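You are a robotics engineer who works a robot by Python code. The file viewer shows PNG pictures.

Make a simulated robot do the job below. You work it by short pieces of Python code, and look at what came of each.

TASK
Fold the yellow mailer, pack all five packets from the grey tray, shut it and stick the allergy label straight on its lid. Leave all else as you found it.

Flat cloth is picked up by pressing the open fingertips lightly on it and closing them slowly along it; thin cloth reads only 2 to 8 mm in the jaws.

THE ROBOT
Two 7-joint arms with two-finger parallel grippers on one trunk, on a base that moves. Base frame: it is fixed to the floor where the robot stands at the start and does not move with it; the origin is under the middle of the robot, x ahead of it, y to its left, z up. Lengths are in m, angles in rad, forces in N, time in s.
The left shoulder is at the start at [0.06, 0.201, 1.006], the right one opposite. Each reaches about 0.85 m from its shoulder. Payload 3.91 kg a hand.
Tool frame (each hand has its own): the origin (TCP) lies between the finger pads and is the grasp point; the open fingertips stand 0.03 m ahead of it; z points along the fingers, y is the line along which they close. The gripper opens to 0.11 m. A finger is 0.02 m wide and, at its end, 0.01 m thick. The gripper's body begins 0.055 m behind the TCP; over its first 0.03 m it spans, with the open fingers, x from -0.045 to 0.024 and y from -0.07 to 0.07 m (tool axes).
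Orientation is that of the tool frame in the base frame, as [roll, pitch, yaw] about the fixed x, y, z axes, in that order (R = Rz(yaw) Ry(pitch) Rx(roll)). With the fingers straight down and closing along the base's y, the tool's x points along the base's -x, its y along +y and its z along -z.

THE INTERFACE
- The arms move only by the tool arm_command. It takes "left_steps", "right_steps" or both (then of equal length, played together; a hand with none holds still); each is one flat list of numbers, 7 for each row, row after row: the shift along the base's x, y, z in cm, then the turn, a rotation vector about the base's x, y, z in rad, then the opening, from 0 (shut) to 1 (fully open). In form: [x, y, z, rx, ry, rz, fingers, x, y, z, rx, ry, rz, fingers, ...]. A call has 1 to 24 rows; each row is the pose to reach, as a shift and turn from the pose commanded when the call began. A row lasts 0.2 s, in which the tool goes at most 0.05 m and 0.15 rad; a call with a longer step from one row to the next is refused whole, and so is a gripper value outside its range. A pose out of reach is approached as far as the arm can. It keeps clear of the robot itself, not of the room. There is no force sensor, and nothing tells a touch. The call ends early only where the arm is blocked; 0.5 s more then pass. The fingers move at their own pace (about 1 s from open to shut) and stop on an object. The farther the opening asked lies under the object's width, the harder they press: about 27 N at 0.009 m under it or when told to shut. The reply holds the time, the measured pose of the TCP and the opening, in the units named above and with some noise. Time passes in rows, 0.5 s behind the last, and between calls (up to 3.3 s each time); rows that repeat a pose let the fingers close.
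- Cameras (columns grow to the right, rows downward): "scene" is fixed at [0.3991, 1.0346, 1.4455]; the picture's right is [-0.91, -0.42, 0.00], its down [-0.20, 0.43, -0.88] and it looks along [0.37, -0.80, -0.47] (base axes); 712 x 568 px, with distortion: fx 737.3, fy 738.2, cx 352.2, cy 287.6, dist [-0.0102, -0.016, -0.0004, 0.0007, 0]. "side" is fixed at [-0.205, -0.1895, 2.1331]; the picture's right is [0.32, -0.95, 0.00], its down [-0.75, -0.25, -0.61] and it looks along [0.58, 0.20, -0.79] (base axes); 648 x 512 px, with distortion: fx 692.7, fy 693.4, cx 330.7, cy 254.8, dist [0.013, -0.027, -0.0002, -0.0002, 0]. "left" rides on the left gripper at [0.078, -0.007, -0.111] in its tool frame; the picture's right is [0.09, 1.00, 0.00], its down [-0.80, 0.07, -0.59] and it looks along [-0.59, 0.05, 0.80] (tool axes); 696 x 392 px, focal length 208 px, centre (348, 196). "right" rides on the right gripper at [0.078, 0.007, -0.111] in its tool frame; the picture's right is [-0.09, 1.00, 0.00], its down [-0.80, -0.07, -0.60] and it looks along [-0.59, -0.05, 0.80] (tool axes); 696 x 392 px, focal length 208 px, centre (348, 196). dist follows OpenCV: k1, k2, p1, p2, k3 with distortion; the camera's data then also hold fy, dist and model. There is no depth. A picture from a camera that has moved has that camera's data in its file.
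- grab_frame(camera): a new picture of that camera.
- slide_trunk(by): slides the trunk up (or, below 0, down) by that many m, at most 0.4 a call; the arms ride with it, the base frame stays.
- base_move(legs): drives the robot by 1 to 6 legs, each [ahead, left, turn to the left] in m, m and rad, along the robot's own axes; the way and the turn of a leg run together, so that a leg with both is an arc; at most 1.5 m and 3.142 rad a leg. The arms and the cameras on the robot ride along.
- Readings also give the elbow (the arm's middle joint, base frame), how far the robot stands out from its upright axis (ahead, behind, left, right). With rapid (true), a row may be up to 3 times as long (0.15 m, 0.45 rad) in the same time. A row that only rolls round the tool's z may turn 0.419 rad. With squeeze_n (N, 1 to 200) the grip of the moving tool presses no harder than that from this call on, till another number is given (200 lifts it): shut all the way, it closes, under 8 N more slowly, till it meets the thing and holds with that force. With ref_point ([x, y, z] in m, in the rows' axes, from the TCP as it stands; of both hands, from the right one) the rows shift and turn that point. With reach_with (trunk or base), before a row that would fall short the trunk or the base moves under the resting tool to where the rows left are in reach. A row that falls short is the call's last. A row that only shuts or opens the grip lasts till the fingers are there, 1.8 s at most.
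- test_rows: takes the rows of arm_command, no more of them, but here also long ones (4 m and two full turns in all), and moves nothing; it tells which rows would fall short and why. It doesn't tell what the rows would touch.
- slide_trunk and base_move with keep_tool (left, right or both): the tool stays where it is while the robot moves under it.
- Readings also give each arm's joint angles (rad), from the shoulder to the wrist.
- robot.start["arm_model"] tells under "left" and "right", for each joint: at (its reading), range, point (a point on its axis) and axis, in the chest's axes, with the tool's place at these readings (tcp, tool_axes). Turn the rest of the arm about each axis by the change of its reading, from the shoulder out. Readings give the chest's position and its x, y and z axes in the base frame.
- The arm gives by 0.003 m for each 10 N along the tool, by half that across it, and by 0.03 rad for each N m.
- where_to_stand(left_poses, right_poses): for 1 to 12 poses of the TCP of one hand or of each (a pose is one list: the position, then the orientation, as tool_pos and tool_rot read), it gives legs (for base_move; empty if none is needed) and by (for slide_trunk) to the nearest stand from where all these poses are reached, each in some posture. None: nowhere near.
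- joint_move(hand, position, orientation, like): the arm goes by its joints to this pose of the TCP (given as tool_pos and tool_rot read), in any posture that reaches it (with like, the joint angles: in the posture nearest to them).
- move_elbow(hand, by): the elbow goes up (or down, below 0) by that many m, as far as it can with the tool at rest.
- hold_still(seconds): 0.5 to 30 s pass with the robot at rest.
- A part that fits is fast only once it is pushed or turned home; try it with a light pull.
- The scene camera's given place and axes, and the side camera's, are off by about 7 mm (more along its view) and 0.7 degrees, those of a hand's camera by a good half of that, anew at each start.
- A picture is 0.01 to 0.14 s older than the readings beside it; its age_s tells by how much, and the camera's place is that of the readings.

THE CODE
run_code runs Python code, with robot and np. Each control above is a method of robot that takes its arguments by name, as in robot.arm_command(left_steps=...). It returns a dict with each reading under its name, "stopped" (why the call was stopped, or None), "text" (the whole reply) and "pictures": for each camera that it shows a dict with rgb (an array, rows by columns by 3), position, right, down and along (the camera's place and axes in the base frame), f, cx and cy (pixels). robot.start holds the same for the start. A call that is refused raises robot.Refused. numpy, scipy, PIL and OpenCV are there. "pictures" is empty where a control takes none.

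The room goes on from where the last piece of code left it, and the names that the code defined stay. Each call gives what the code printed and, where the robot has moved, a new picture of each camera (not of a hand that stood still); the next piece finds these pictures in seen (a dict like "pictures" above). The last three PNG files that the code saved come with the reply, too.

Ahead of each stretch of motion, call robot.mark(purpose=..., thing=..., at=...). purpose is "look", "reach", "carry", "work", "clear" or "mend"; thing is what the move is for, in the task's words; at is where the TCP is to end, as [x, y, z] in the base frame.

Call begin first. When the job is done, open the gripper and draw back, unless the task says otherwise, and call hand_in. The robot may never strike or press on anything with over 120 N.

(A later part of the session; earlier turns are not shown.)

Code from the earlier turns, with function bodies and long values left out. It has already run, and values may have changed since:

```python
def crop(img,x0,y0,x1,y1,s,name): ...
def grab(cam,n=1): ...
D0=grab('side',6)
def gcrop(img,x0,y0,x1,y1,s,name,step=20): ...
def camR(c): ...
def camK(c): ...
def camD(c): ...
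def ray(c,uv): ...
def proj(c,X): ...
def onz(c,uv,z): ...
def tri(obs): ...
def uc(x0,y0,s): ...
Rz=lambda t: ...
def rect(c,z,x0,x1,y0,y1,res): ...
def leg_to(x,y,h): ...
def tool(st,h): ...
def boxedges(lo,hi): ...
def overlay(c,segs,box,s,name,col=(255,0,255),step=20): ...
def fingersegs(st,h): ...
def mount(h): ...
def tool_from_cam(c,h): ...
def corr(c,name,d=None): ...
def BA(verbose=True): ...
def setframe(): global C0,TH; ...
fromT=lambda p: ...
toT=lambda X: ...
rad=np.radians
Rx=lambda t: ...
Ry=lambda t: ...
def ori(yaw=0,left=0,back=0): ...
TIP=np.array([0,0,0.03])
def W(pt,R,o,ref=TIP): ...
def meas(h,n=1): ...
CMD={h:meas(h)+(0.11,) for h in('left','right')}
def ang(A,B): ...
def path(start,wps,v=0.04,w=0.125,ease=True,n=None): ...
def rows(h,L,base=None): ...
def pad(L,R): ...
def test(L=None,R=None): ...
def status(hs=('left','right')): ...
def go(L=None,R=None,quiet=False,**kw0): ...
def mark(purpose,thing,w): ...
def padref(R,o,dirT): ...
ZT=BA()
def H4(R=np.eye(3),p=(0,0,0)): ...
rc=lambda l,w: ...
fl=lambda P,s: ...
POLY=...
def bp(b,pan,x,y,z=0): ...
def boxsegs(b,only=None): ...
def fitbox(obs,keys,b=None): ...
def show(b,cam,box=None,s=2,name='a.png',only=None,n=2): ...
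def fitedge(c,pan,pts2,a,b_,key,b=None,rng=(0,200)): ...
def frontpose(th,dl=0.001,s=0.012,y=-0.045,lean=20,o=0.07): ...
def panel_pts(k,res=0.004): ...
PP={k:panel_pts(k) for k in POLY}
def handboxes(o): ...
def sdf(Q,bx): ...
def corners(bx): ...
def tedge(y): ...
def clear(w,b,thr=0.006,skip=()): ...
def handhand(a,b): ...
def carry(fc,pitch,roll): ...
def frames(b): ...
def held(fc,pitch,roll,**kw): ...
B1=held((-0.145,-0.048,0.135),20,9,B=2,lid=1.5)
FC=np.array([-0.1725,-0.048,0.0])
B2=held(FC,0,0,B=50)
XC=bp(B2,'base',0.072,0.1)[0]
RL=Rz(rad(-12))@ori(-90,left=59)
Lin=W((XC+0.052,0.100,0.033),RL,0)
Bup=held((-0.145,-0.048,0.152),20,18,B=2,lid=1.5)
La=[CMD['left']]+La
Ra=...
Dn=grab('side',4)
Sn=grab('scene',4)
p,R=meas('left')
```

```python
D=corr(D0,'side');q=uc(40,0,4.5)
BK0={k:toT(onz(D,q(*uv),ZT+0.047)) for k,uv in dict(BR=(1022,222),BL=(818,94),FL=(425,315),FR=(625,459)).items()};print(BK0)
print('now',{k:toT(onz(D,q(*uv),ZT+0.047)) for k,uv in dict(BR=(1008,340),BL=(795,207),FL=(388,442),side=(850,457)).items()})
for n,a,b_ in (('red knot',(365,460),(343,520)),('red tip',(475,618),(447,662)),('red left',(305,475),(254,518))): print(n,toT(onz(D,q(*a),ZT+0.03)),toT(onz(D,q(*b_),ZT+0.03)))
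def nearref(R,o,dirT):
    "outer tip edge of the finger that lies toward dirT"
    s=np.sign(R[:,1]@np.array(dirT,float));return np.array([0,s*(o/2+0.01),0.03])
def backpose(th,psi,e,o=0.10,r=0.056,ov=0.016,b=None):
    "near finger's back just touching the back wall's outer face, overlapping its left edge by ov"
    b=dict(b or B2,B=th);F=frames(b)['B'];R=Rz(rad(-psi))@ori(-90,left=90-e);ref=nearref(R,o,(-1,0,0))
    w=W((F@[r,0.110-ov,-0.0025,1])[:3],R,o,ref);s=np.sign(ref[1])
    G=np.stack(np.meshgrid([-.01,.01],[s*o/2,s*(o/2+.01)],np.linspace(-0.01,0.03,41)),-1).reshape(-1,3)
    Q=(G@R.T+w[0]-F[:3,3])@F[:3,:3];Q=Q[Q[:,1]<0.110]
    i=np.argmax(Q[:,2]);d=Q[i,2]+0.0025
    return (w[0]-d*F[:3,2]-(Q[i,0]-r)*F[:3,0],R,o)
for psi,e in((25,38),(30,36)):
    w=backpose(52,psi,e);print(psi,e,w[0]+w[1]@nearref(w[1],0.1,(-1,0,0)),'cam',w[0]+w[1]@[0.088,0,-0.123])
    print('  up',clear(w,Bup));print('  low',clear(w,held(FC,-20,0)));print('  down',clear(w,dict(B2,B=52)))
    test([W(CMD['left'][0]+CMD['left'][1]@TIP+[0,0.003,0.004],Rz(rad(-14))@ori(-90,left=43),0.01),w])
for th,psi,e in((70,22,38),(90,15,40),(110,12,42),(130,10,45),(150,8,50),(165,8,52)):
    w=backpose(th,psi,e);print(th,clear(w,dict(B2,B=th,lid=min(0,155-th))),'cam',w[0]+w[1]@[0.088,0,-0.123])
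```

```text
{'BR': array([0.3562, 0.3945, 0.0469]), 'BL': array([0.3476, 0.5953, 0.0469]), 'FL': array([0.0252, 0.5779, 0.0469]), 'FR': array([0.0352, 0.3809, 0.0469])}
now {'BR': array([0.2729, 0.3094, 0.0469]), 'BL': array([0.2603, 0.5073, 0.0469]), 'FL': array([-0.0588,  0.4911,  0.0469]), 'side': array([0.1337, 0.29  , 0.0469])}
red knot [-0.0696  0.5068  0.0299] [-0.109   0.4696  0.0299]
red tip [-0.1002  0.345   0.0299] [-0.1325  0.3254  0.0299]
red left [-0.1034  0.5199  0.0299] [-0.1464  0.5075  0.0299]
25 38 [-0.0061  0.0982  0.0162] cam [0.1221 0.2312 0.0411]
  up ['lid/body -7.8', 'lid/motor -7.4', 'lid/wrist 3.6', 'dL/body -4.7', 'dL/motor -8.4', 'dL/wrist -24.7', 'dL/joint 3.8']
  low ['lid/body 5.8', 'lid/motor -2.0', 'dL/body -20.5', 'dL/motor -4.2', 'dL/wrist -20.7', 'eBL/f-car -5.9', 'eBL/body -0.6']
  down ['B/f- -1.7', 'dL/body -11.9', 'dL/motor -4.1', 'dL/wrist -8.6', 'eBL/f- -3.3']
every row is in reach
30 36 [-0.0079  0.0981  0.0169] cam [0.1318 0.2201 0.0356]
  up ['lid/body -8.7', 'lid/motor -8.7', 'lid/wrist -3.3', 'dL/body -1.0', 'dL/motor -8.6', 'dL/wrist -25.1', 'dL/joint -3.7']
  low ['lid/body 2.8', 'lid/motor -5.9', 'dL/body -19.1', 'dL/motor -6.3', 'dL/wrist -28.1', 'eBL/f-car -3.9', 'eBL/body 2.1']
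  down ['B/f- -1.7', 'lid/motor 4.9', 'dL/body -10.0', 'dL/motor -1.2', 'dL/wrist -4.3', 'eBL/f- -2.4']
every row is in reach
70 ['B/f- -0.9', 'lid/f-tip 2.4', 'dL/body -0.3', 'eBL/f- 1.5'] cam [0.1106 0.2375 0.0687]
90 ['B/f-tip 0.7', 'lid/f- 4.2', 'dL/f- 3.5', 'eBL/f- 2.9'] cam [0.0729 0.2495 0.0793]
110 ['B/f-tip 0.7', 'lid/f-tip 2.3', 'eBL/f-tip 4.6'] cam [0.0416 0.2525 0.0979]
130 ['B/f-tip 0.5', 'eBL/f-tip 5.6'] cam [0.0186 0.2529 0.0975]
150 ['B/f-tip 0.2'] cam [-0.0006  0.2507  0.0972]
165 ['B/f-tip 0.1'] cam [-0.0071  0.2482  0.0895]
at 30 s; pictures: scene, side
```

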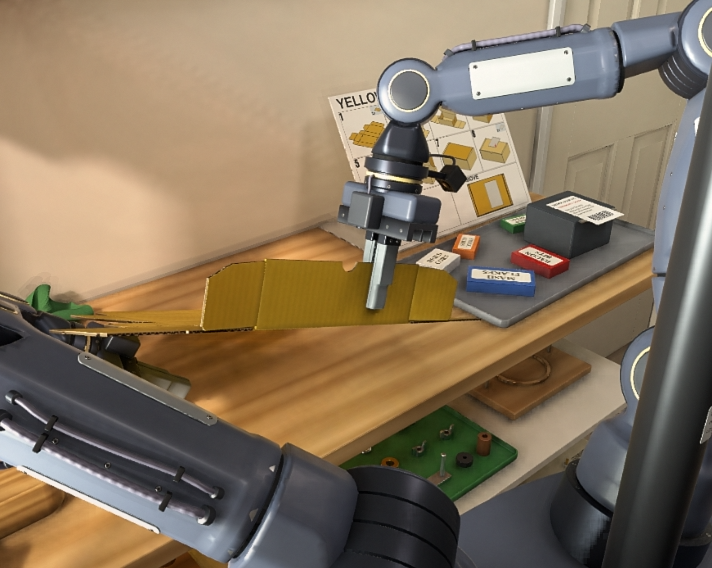

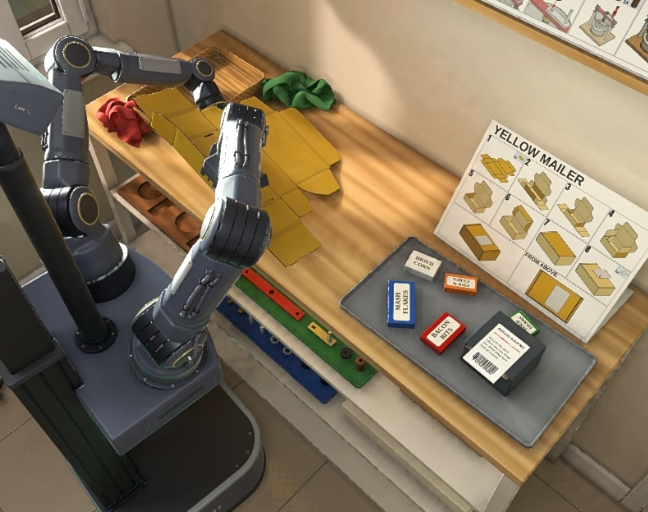

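```python
def basket_clear(w,rimY=0.283):
    out=9
    for n,bx in handboxes(w[2]).items():
        G=np.stack(np.meshgrid(*[np.linspace(l,h,6) for l,h in bx]),-1).reshape(-1,3)@w[1].T+w[0]
        d=np.c_[rimY-G[:,1],G[:,2]-0.05];out=min(out,(np.linalg.norm(np.maximum(d,0),axis=1)+np.minimum(d.max(1),0)).min())
    return round(out*1e3)
wT=backpose(55,22,38)
w1=W((0.02,0.106,0.04),Rz(rad(-13))@ori(-90,left=43),0.005)
w2=W(wT[0]+wT[1]@TIP+[-0.008,0.004,0.008],Rz(rad(-20))@ori(-90,left=45),0.08)
La=path(CMD['left'],[w1,w2,wT],w=0.11)
print([basket_clear(w) for w in La]);test(La)
mark('mend','lift the left camera off the basket',wT)
go(La)
cd=show(None,'side',(40,0,380,280),4,'b.png')
```

```text
[-10, 2, 11, 15, 19, 18, 8, 8]
every row is in reach
t 31.6
left tip [0.0468 0.0765 0.0194] err mm [-1.2  0.8  1.4] rot [-0.004 -0.002 -0.001] open 0.1001 q [0.51, 0.96, 0.6, 1.216, 0.01, 1.398, -1.927] elb [-0.16  0.33  0.28]
right tip [-0.1436 -0.0555  0.1717] err mm [ 0.2 -1.   0.7] rot [-0.001  0.003 -0.008] open 0.0025 q [-0.007, 0.342, 0.747, 1.761, -0.168, 1.255, -0.831] elb [-0.31 -0.37  0.44]
at 32 s; pictures: scene, left, side, b.png
```

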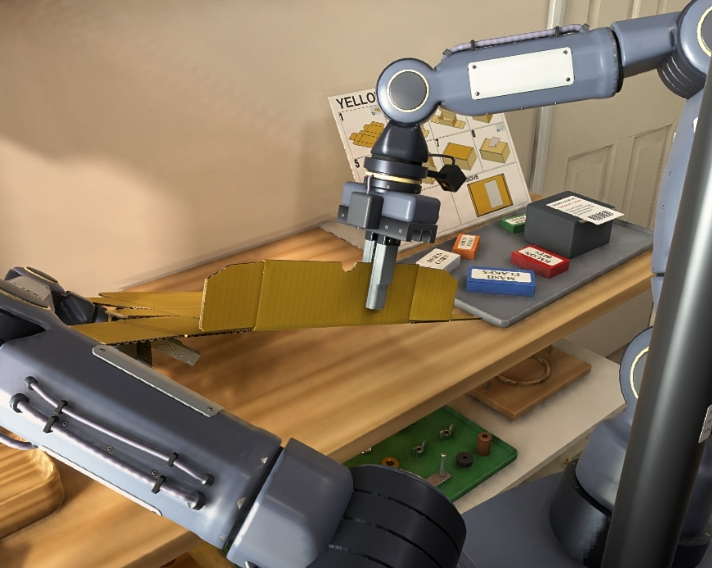

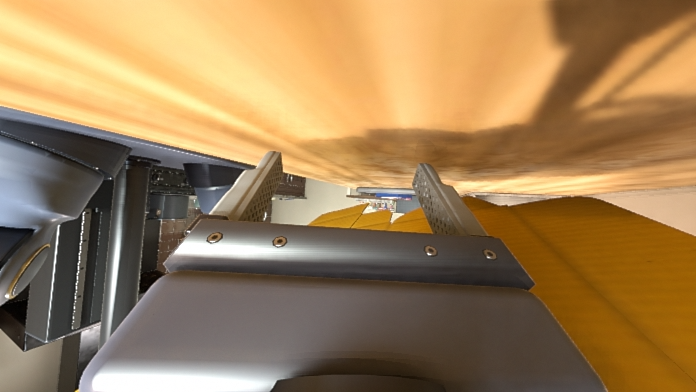

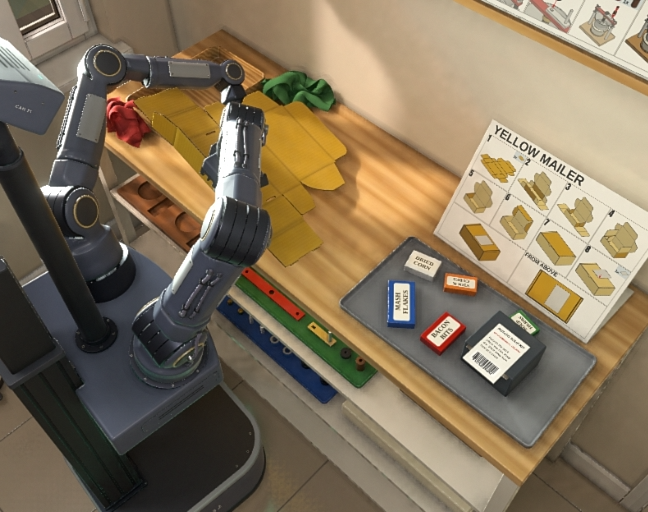

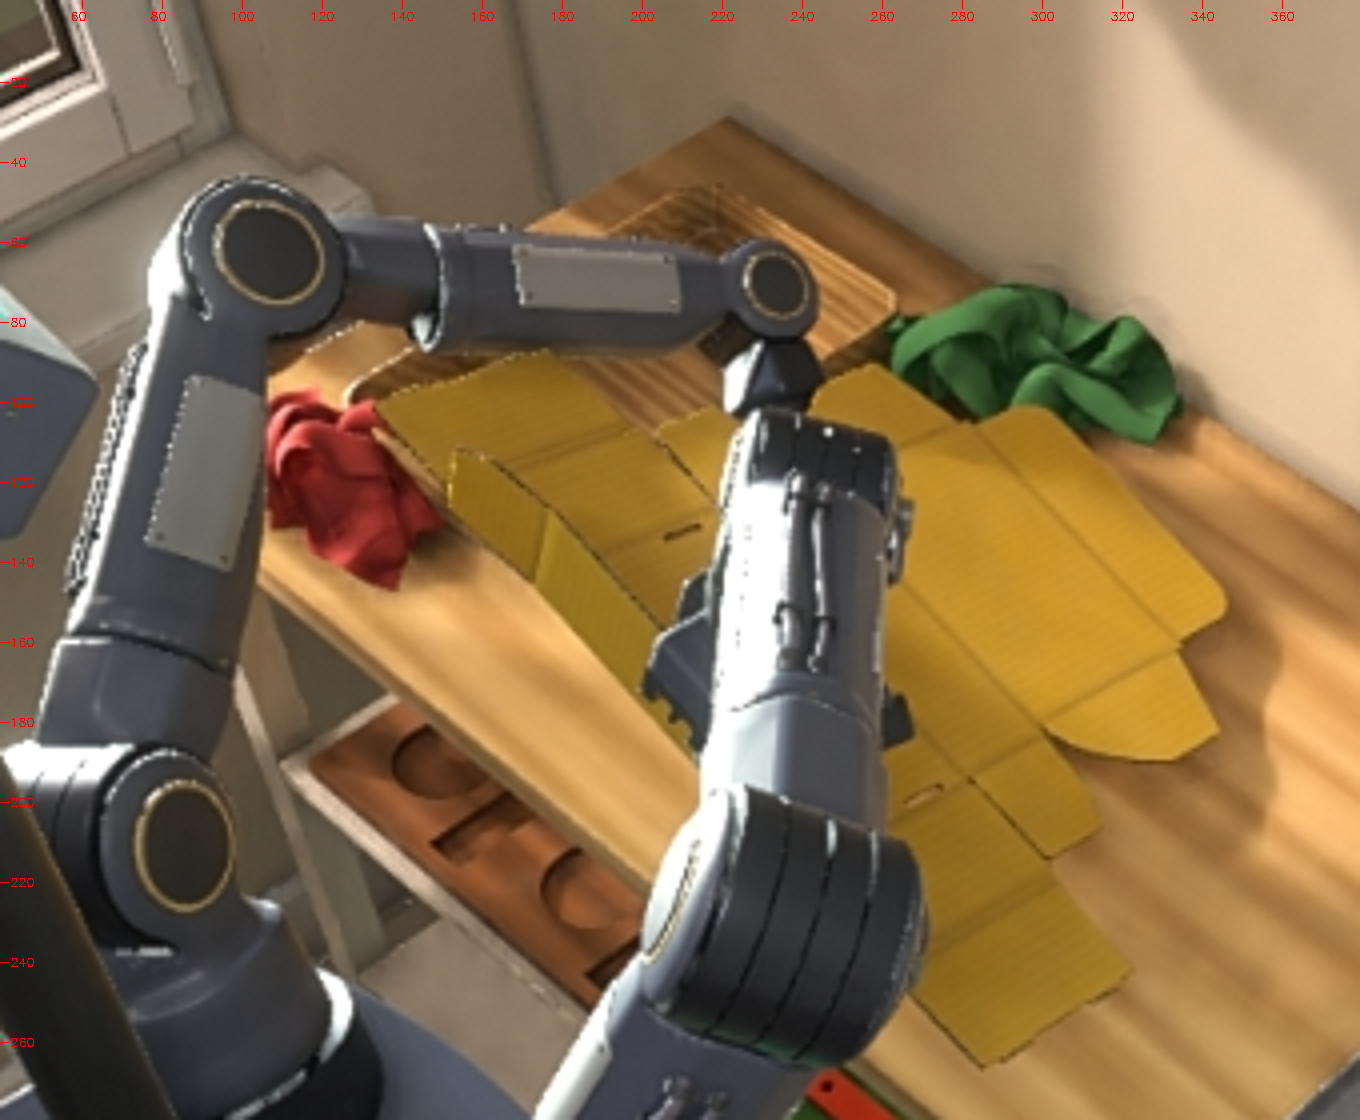

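```python
Ra=path(CMD['right'],[carry((-0.158,-0.048,0.10),9,8),carry((-0.168,-0.048,0.05),-2,1),carry(FC+[0,0,-0.003],-12,0)],v=0.025,w=0.1)
test(None,Ra)
mark('carry','yellow mailer: set it down at the table edge',Ra[-1])
go(None,Ra)
Bl=held(FC+[0,0,-0.003],-20,0)
cs=show(Bl,'scene',(20,180,500,520),3,'a.png');cd=show(Bl,'side',(120,60,380,300),4,'b.png')
```

```text
every row is in reach
t 33.9
left tip [0.0468 0.0763 0.019 ] err mm [-1.3  0.7  0.9] rot [-0.004 -0.001 -0.002] open 0.1001 q [0.508, 0.962, 0.6, 1.215, 0.009, 1.4, -1.927] elb [-0.16  0.33  0.28]
right tip [-0.1829 -0.0486  0.0147] err mm [-0.9 -0.4  0.1] rot [ 0.003  0.001 -0.   ] open 0.0025 q [-0.627, 0.508, 0.461, 2.325, -1.171, 0.829, 0.347] elb [-0.29 -0.27  0.45]
at 34 s; pictures: scene, right, side, a.png, b.png
```

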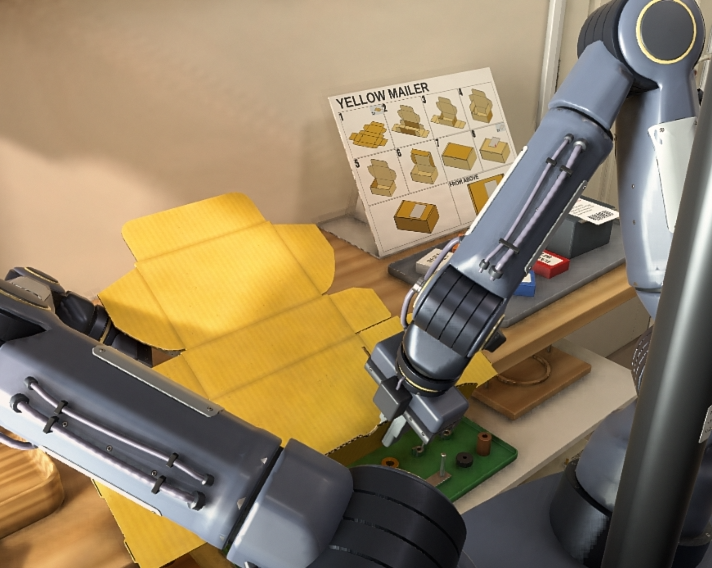

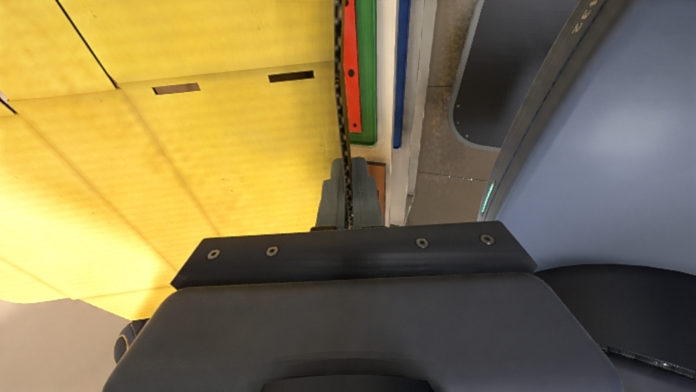

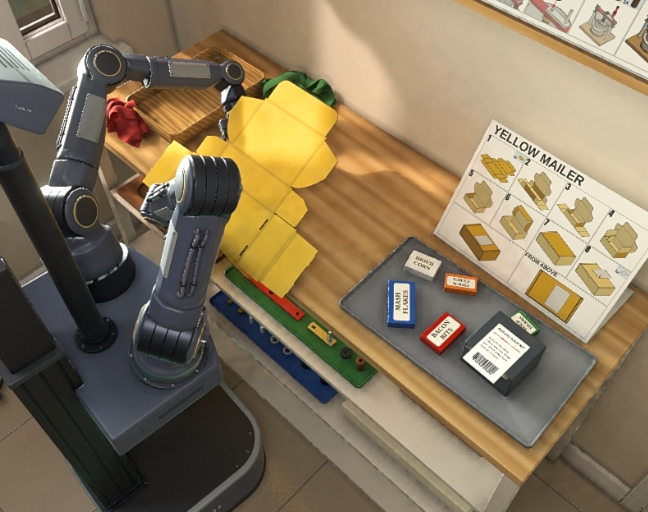

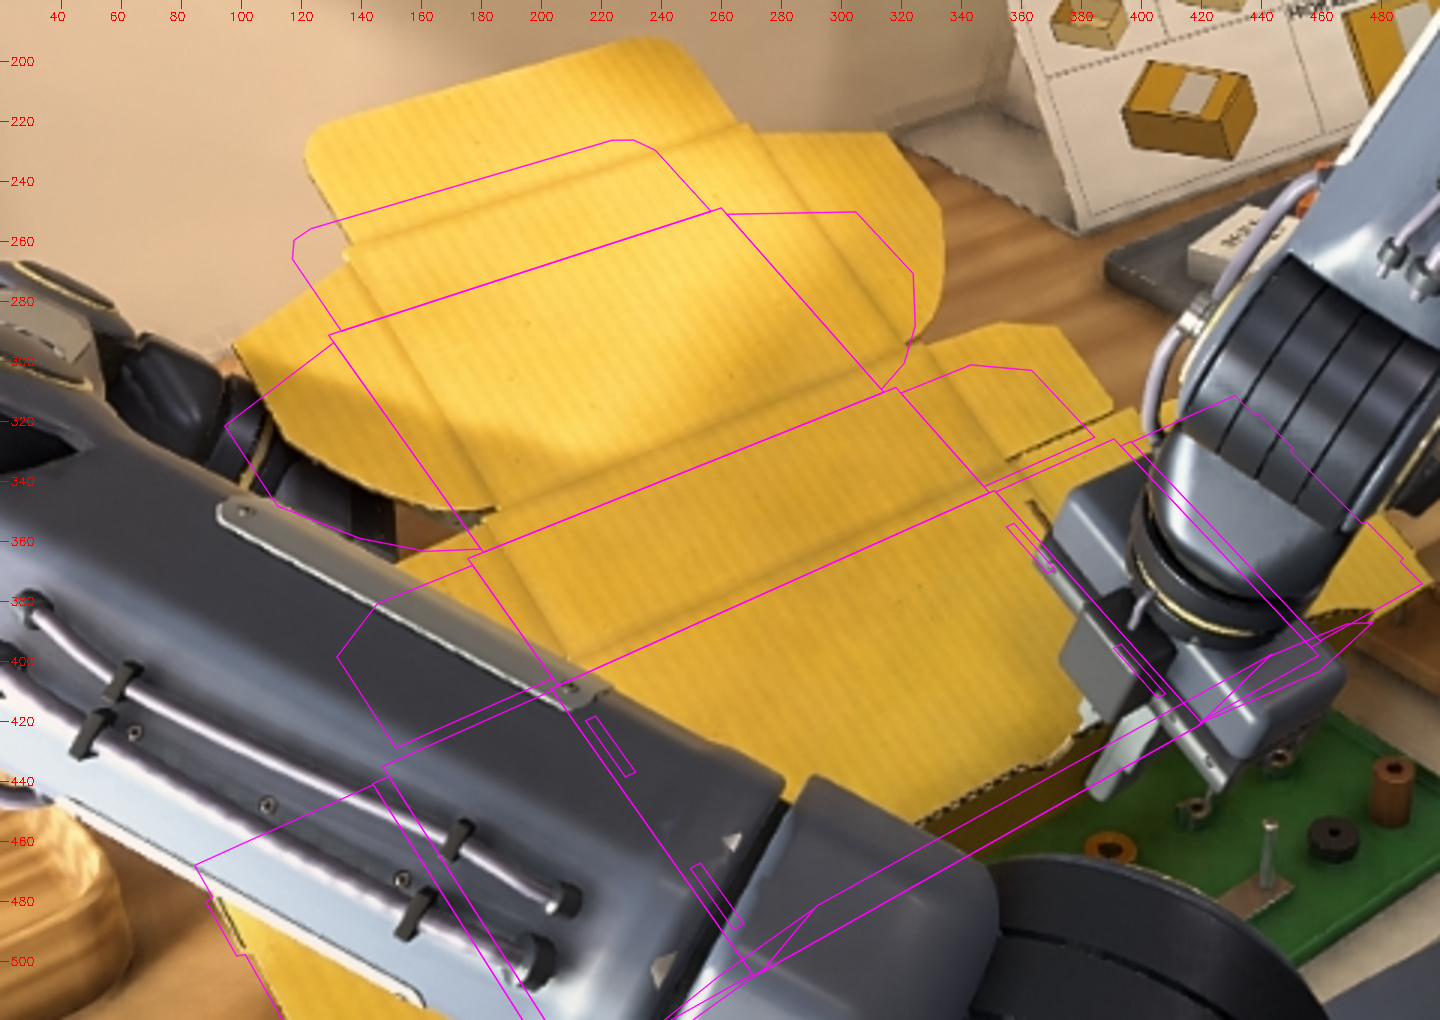

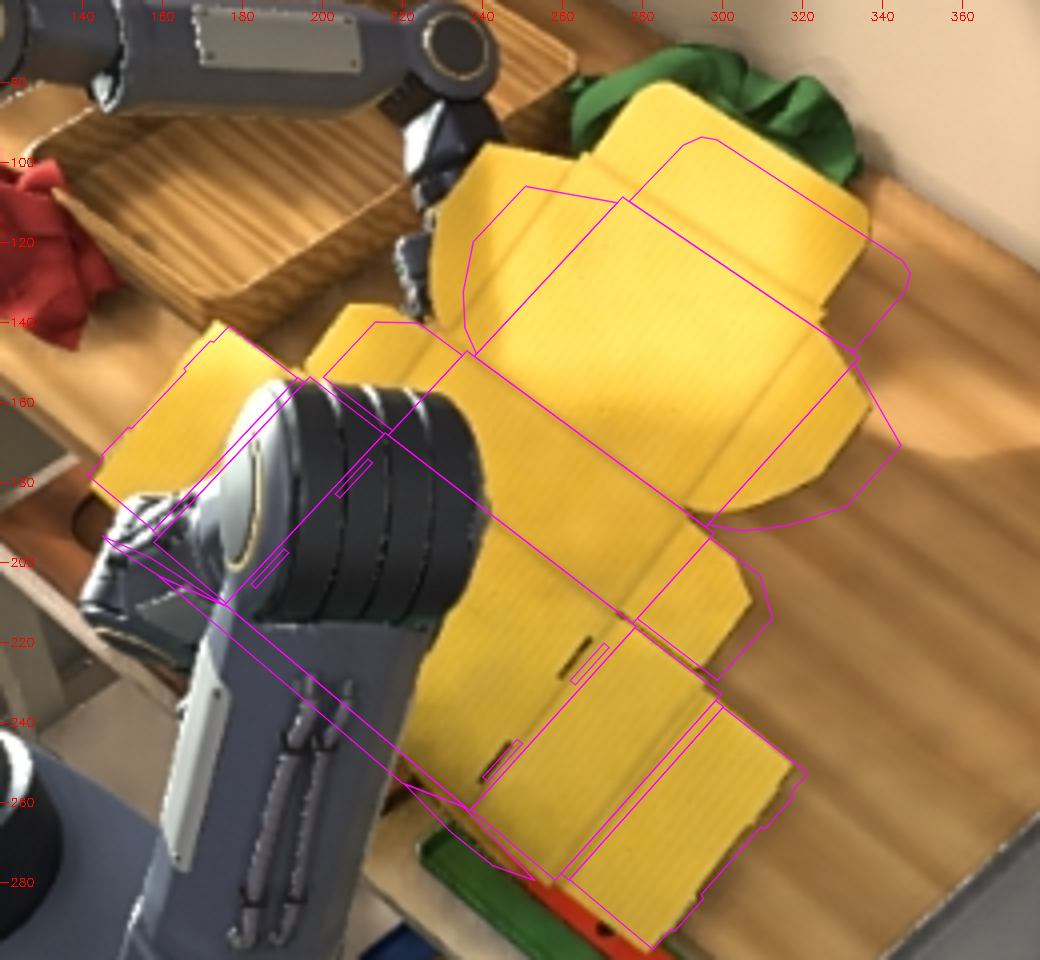

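```python
def rhold(x,z,lean,o=0.075,y=-0.046):
    R=Rz(rad(2.4))@ori(90,back=lean);return W((x,y,z),R,o,padref(R,o,(-1,0,0)))
def router(x,z,lean,o,y=-0.0485):
    R=Rz(rad(2.4))@ori(90,back=lean);return W((x,y,z),R,o,padref(R,o,(1,0,0)))
Ra=[router(-0.182,0.008,24.5,0.0),router(-0.182,0.002,24.5,0.02),router(-0.183,0.001,24.5,0.05),router(-0.183,0.0,24.5,0.075),router(-0.183,-0.001,24.5,0.075)]
Ra+=[rhold(-0.112,0.022,22),rhold(-0.109,0.015,18),rhold(-0.107,0.008,13),rhold(-0.106,0.002,9),rhold(-0.106,-0.003,6),rhold(-0.106,-0.006,6)]
for w in Ra: print(w[0]+w[1]@padref(w[1],w[2],(1,0,0)),w[0]+w[1]@padref(w[1],w[2],(-1,0,0)))
print(clear(Ra[-1],B2));test(None,Ra)
mark('work','yellow mailer: press the base flat',Ra[-1])
go(None,Ra)
B2['B']=55
cs=show(B2,'scene',(20,120,500,520),2.5,'a.png');cr=show(B2,'right',None,2,'b.png')
```

```text
[-0.182  -0.0485  0.008 ] [-0.182  -0.0485  0.008 ]
[-0.182  -0.0485  0.002 ] [-0.1638 -0.0477  0.0103]
[-0.183  -0.0485  0.001 ] [-0.1375 -0.0466  0.0217]
[-0.183  -0.0485  0.    ] [-0.1148 -0.0456  0.0311]
[-0.183  -0.0485 -0.001 ] [-0.1148 -0.0456  0.0301]
[-0.1815 -0.0489 -0.0061] [-0.112 -0.046  0.022]
[-0.1803 -0.049  -0.0082] [-0.109 -0.046  0.015]
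[-0.18   -0.0491 -0.0089] [-0.107 -0.046  0.008]
[-0.18   -0.0491 -0.0097] [-0.106 -0.046  0.002]
[-0.1805 -0.0491 -0.0108] [-0.106 -0.046 -0.003]
[-0.1805 -0.0491 -0.0138] [-0.106 -0.046 -0.006]
['base/f-tip -5.3', 'F/f+car -2.5', 'F/body 1.5', 'table/f-tip -3.6']
every row is in reach
t 36.4
left tip [0.047  0.0756 0.0176] err mm [-1.   0.  -0.5] rot [-0.011 -0.008 -0.003] open 0.0999 q [0.513, 0.965, 0.604, 1.216, 0.009, 1.395, -1.937] elb [-0.16  0.34  0.28]
right tip [-0.1437 -0.0476 -0.0006] err mm [-0.5 -0.   9.3] rot [ 0.003 -0.034 -0.002] open 0.0754 q [-0.335, 0.634, 0.525, 2.073, -0.878, 0.885, -0.169] elb [-0.23 -0.29  0.42]
at 36 s; pictures: scene, right, side, a.png, b.png
```

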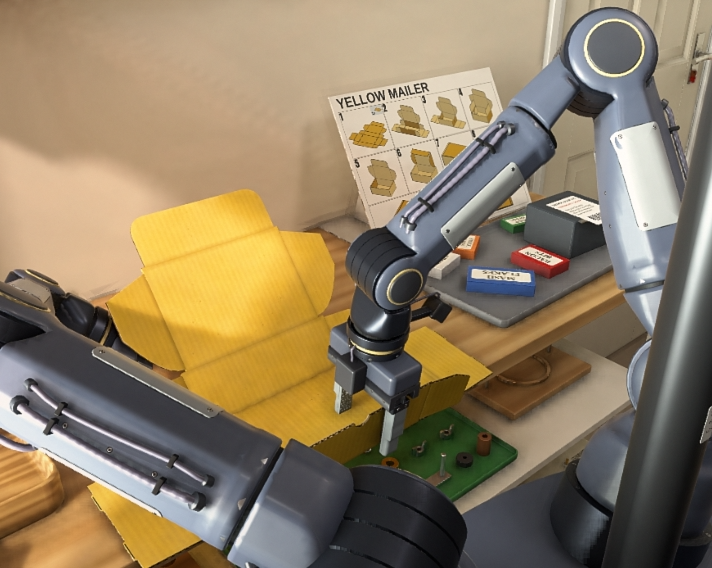

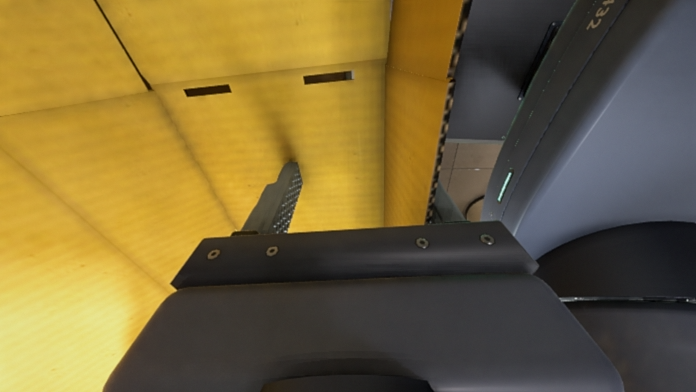

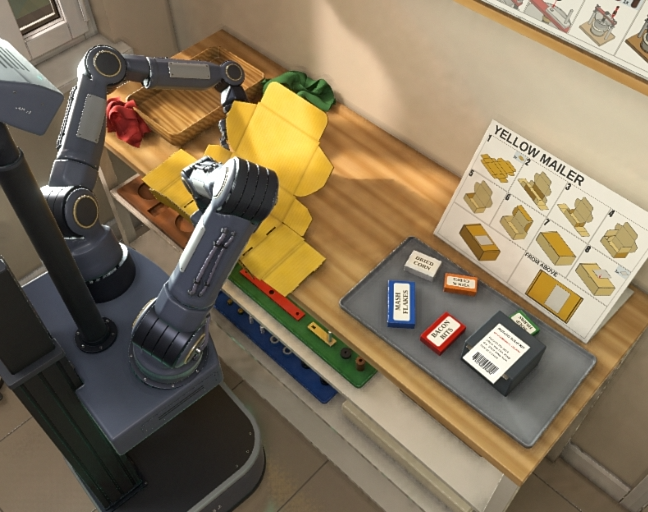

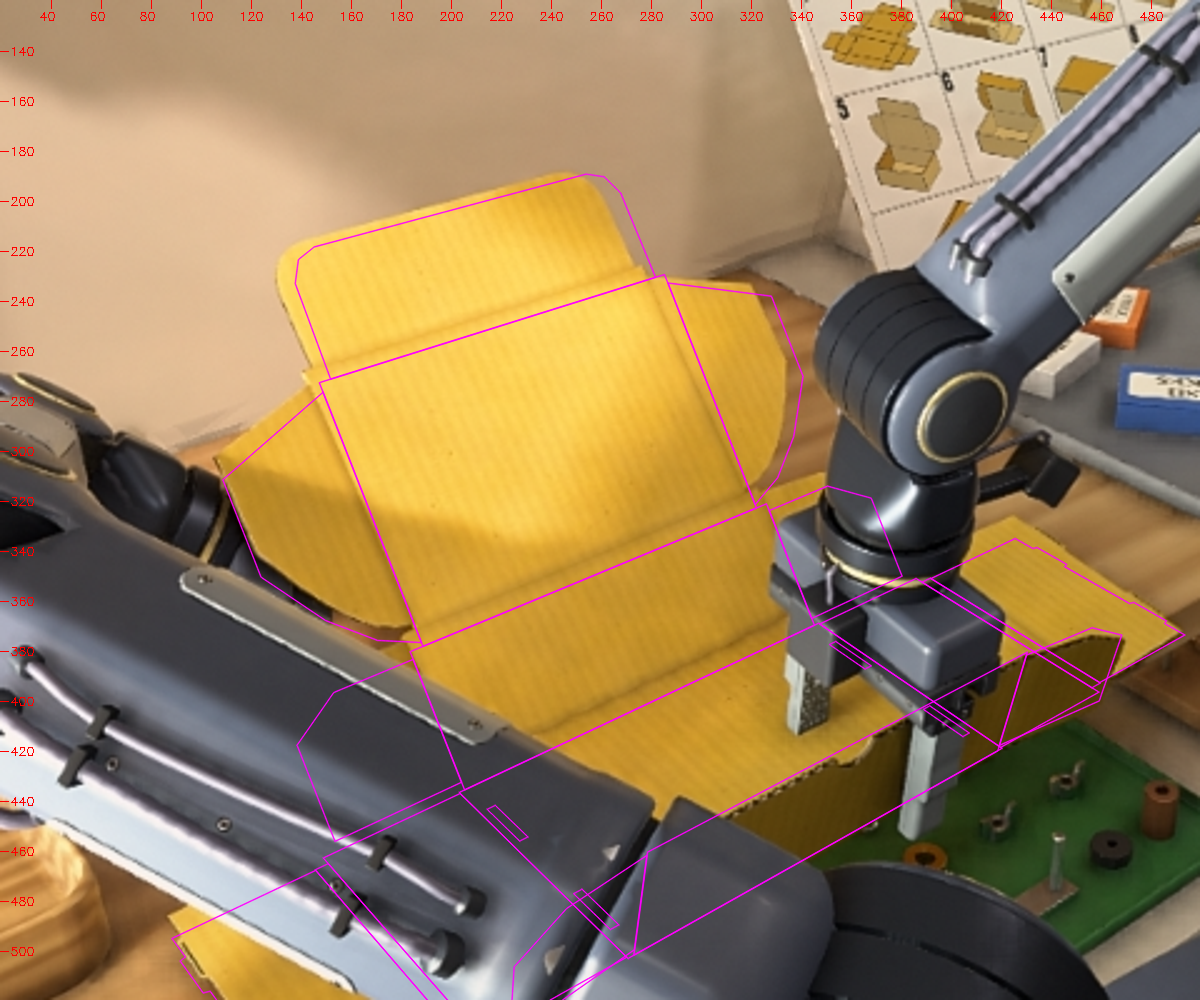

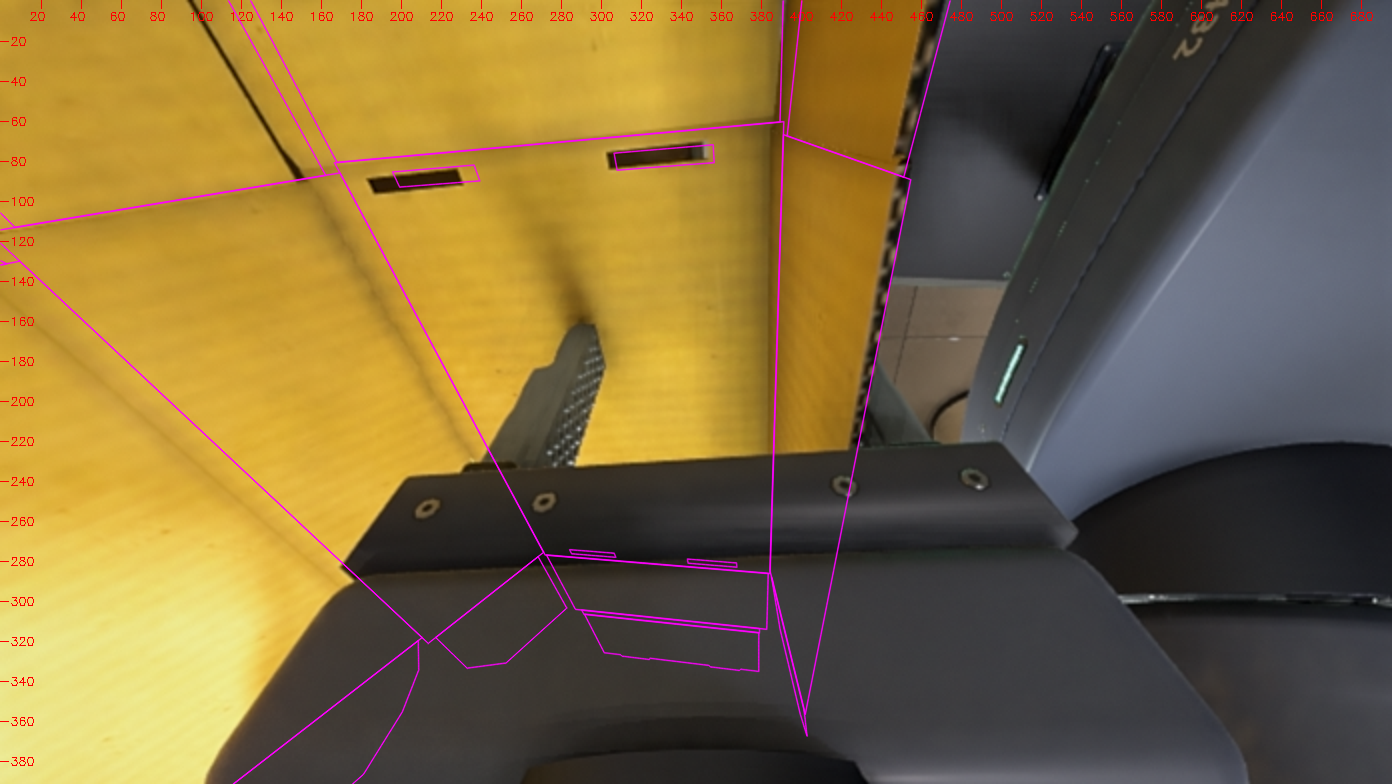

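```python
q=uc(0,0,2);qs=uc(20,120,2.5)
ob=[(cr,('base',.0378,-.1068),q(416,181)),(cr,('base',-.0378,-.1068),q(661,155)),(cr,('base',.0728,-.1103),q(301,180)),(cr,('F',.070,.110),q(895,160)),
(cs,('lid',.138,.103),qs(303,373)),(cs,('lid',.138,-.103),qs(643,267)),(cs,('lid',0.002,.103),qs(412,627)),(cs,('dR',.061,.108),qs(752,284)),(cs,('iL',.0683,-.0655),qs(168,917)),(cs,('iR',.0683,.0655),qs(1009,517))]
Bf=fitbox(ob,['x','y','z','yaw','pitch','roll','B','lid','F'],dict(B2))
print(clear(CMD['left'],Bf));F=frames(Bf)['B'];w=CMD['left'];print(np.linalg.inv(F)@np.r_[w[0]+w[1]@nearref(w[1],.1,(-1,0,0)),1])
cd=show(Bf,'side',(120,60,380,300),4,'b.png');cl=show(Bf,'left',None,2,'a.png')
```

```text
{'x': -0.1027, 'y': -0.0004, 'z': 0.004, 'yaw': 3.0279, 'pitch': -7.8586, 'roll': 0.186, 'B': 37.4312, 'lid': 5.4061, 'F': 84.2574} res [-0.2  0.2 -0.4 -0.6 -0.1  0.6  0.   0.1 -0.4 -0.4  0.3 -0.4 -0.4 -0.7 -0.2  0.9  0.3  0.8  1.7  1. ]
['B/f- -0.1', 'dL/body -9.0', 'dL/motor -6.4', 'dL/wrist -11.7', 'eBL/f- -5.2']
[ 0.0232  0.0934 -0.0177  1.    ]
at 36 s; pictures: b.png, a.png
```

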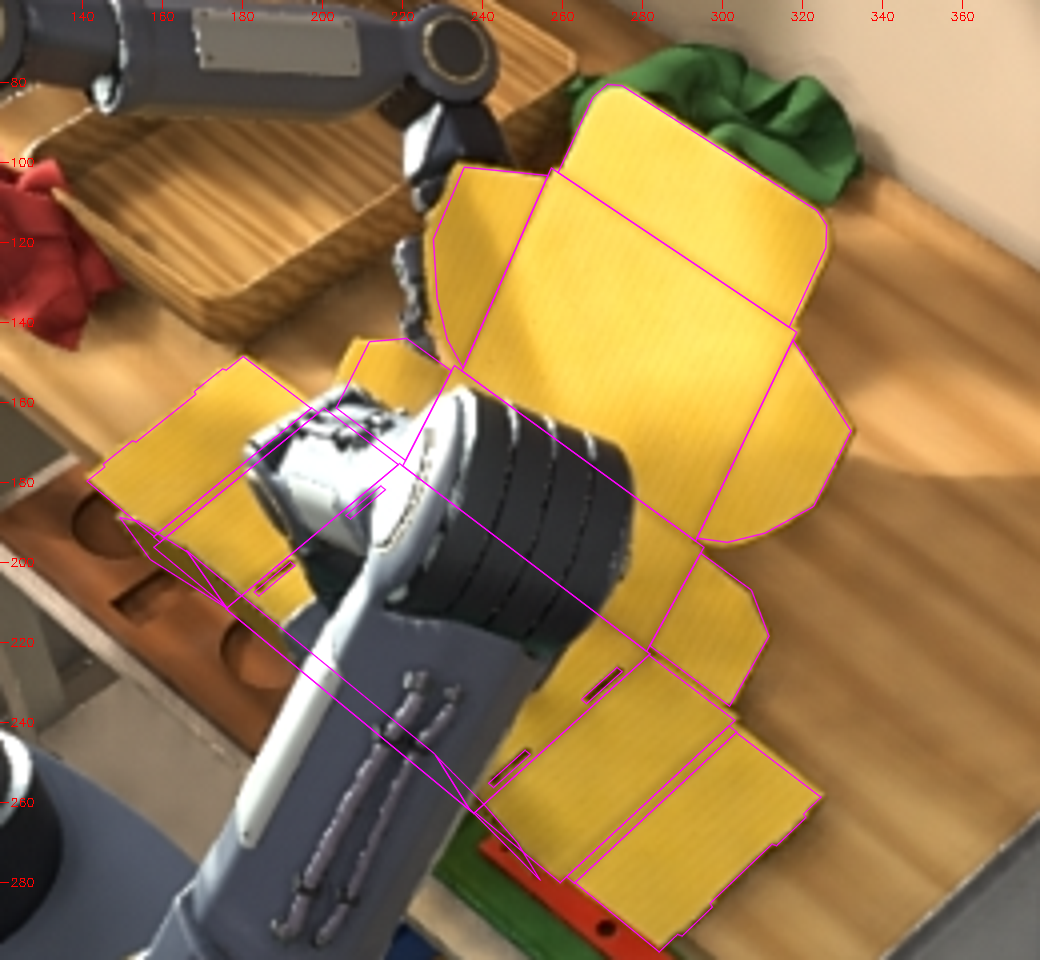

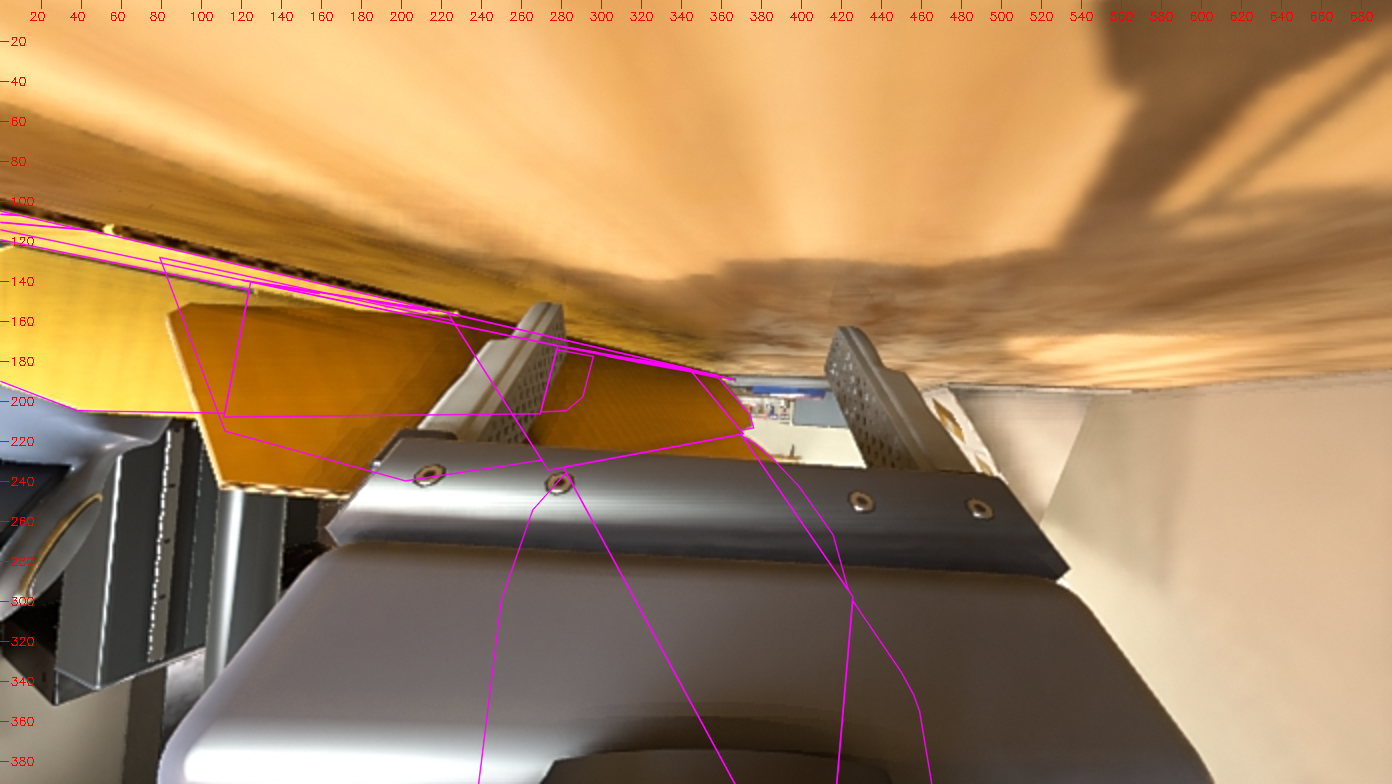

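```python
B2=dict(B2,x=-0.1027,y=-0.0004,yaw=3.0,z=0,pitch=0,roll=0,F=80)
seq=[(57,21,38,.057,.016),(63,21,38,.059,.017),(71,20,38,.061,.018),(80,17,38,.062,.02),(89,14,39,.061,.02),(97,12,40,.059,.02)]
La=[CMD['left']]+[backpose(th,psi,e,r=r,ov=ov) for th,psi,e,r,ov in seq]
Ra=[rhold(-0.106,-0.011,4.5),rhold(-0.106,-0.014,3.5)]
for w,s in zip(La[1:],seq): print(w[0]+w[1]@nearref(w[1],.1,(-1,0,0)),clear(w,dict(B2,B=s[0])),basket_clear(w),handhand(w,Ra[-1]))
test(La,Ra)
mark('work','yellow mailer: fold up the back wall',La[-1])
go(La,Ra)
B2['B']=97
cs=show(B2,'scene',(100,100,520,520),2.5,'a.png');cr=show(B2,'right',None,2,'b.png');cl=show(B2,'left',None,2,'c.png')
```

```text
[-0.0097  0.0986  0.0201] ['B/f- -2.2', 'dL/body -8.9', 'dL/motor 2.0', 'dL/wrist -3.8', 'eBL/f- -3.2'] 6 (0.143, 'f-tip/body')
[-0.0042  0.0979  0.0436] ['B/f- -0.3', 'lid/f-tip 0.2', 'dL/body -7.1', 'dL/wrist 5.3', 'eBL/f- 2.3'] 16 (0.14, 'f-tip/body')
[-0.011   0.0965  0.049 ] ['B/f-tip 0.5', 'lid/f-tip 1.6', 'dL/body -1.3', 'eBL/f- 4.1'] 19 (0.135, 'f-tip/body')
[-0.0202  0.094   0.0527] ['B/f-tip 0.5', 'lid/f- 0.8', 'dL/f- 0.8', 'eBL/f- 4.3'] 21 (0.128, 'f-tip/body')
[-0.0301  0.0935  0.0532] ['B/f-tip 0.6', 'lid/f- 1.9', 'dL/f- 1.8', 'eBL/f- 3.8'] 21 (0.122, 'f-tip/body')
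[-0.0386  0.0931  0.0512] ['B/f-tip 0.4', 'lid/f- 3.2', 'dL/f- 3.2', 'eBL/f- 3.9'] 21 (0.118, 'f-tip/body')
every row is in reach
t 38.4
left tip [0.0187 0.0799 0.0528] err mm [-1.4 -0.7  1.6] rot [ 0.    -0.002  0.002] open 0.0992 q [0.597, 0.749, 0.625, 1.477, 0.094, 1.208, -1.836] elb [-0.21  0.35  0.33]
right tip [-0.141  -0.0471 -0.0035] err mm [ 2.4  0.5 12.7] rot [ 0.004 -0.045 -0.007] open 0.0749 q [-0.316, 0.654, 0.531, 2.051, -0.852, 0.899, -0.204] elb [-0.23 -0.29  0.42]
at 38 s; pictures: scene, right, left, side, a.png, b.png, c.png
```

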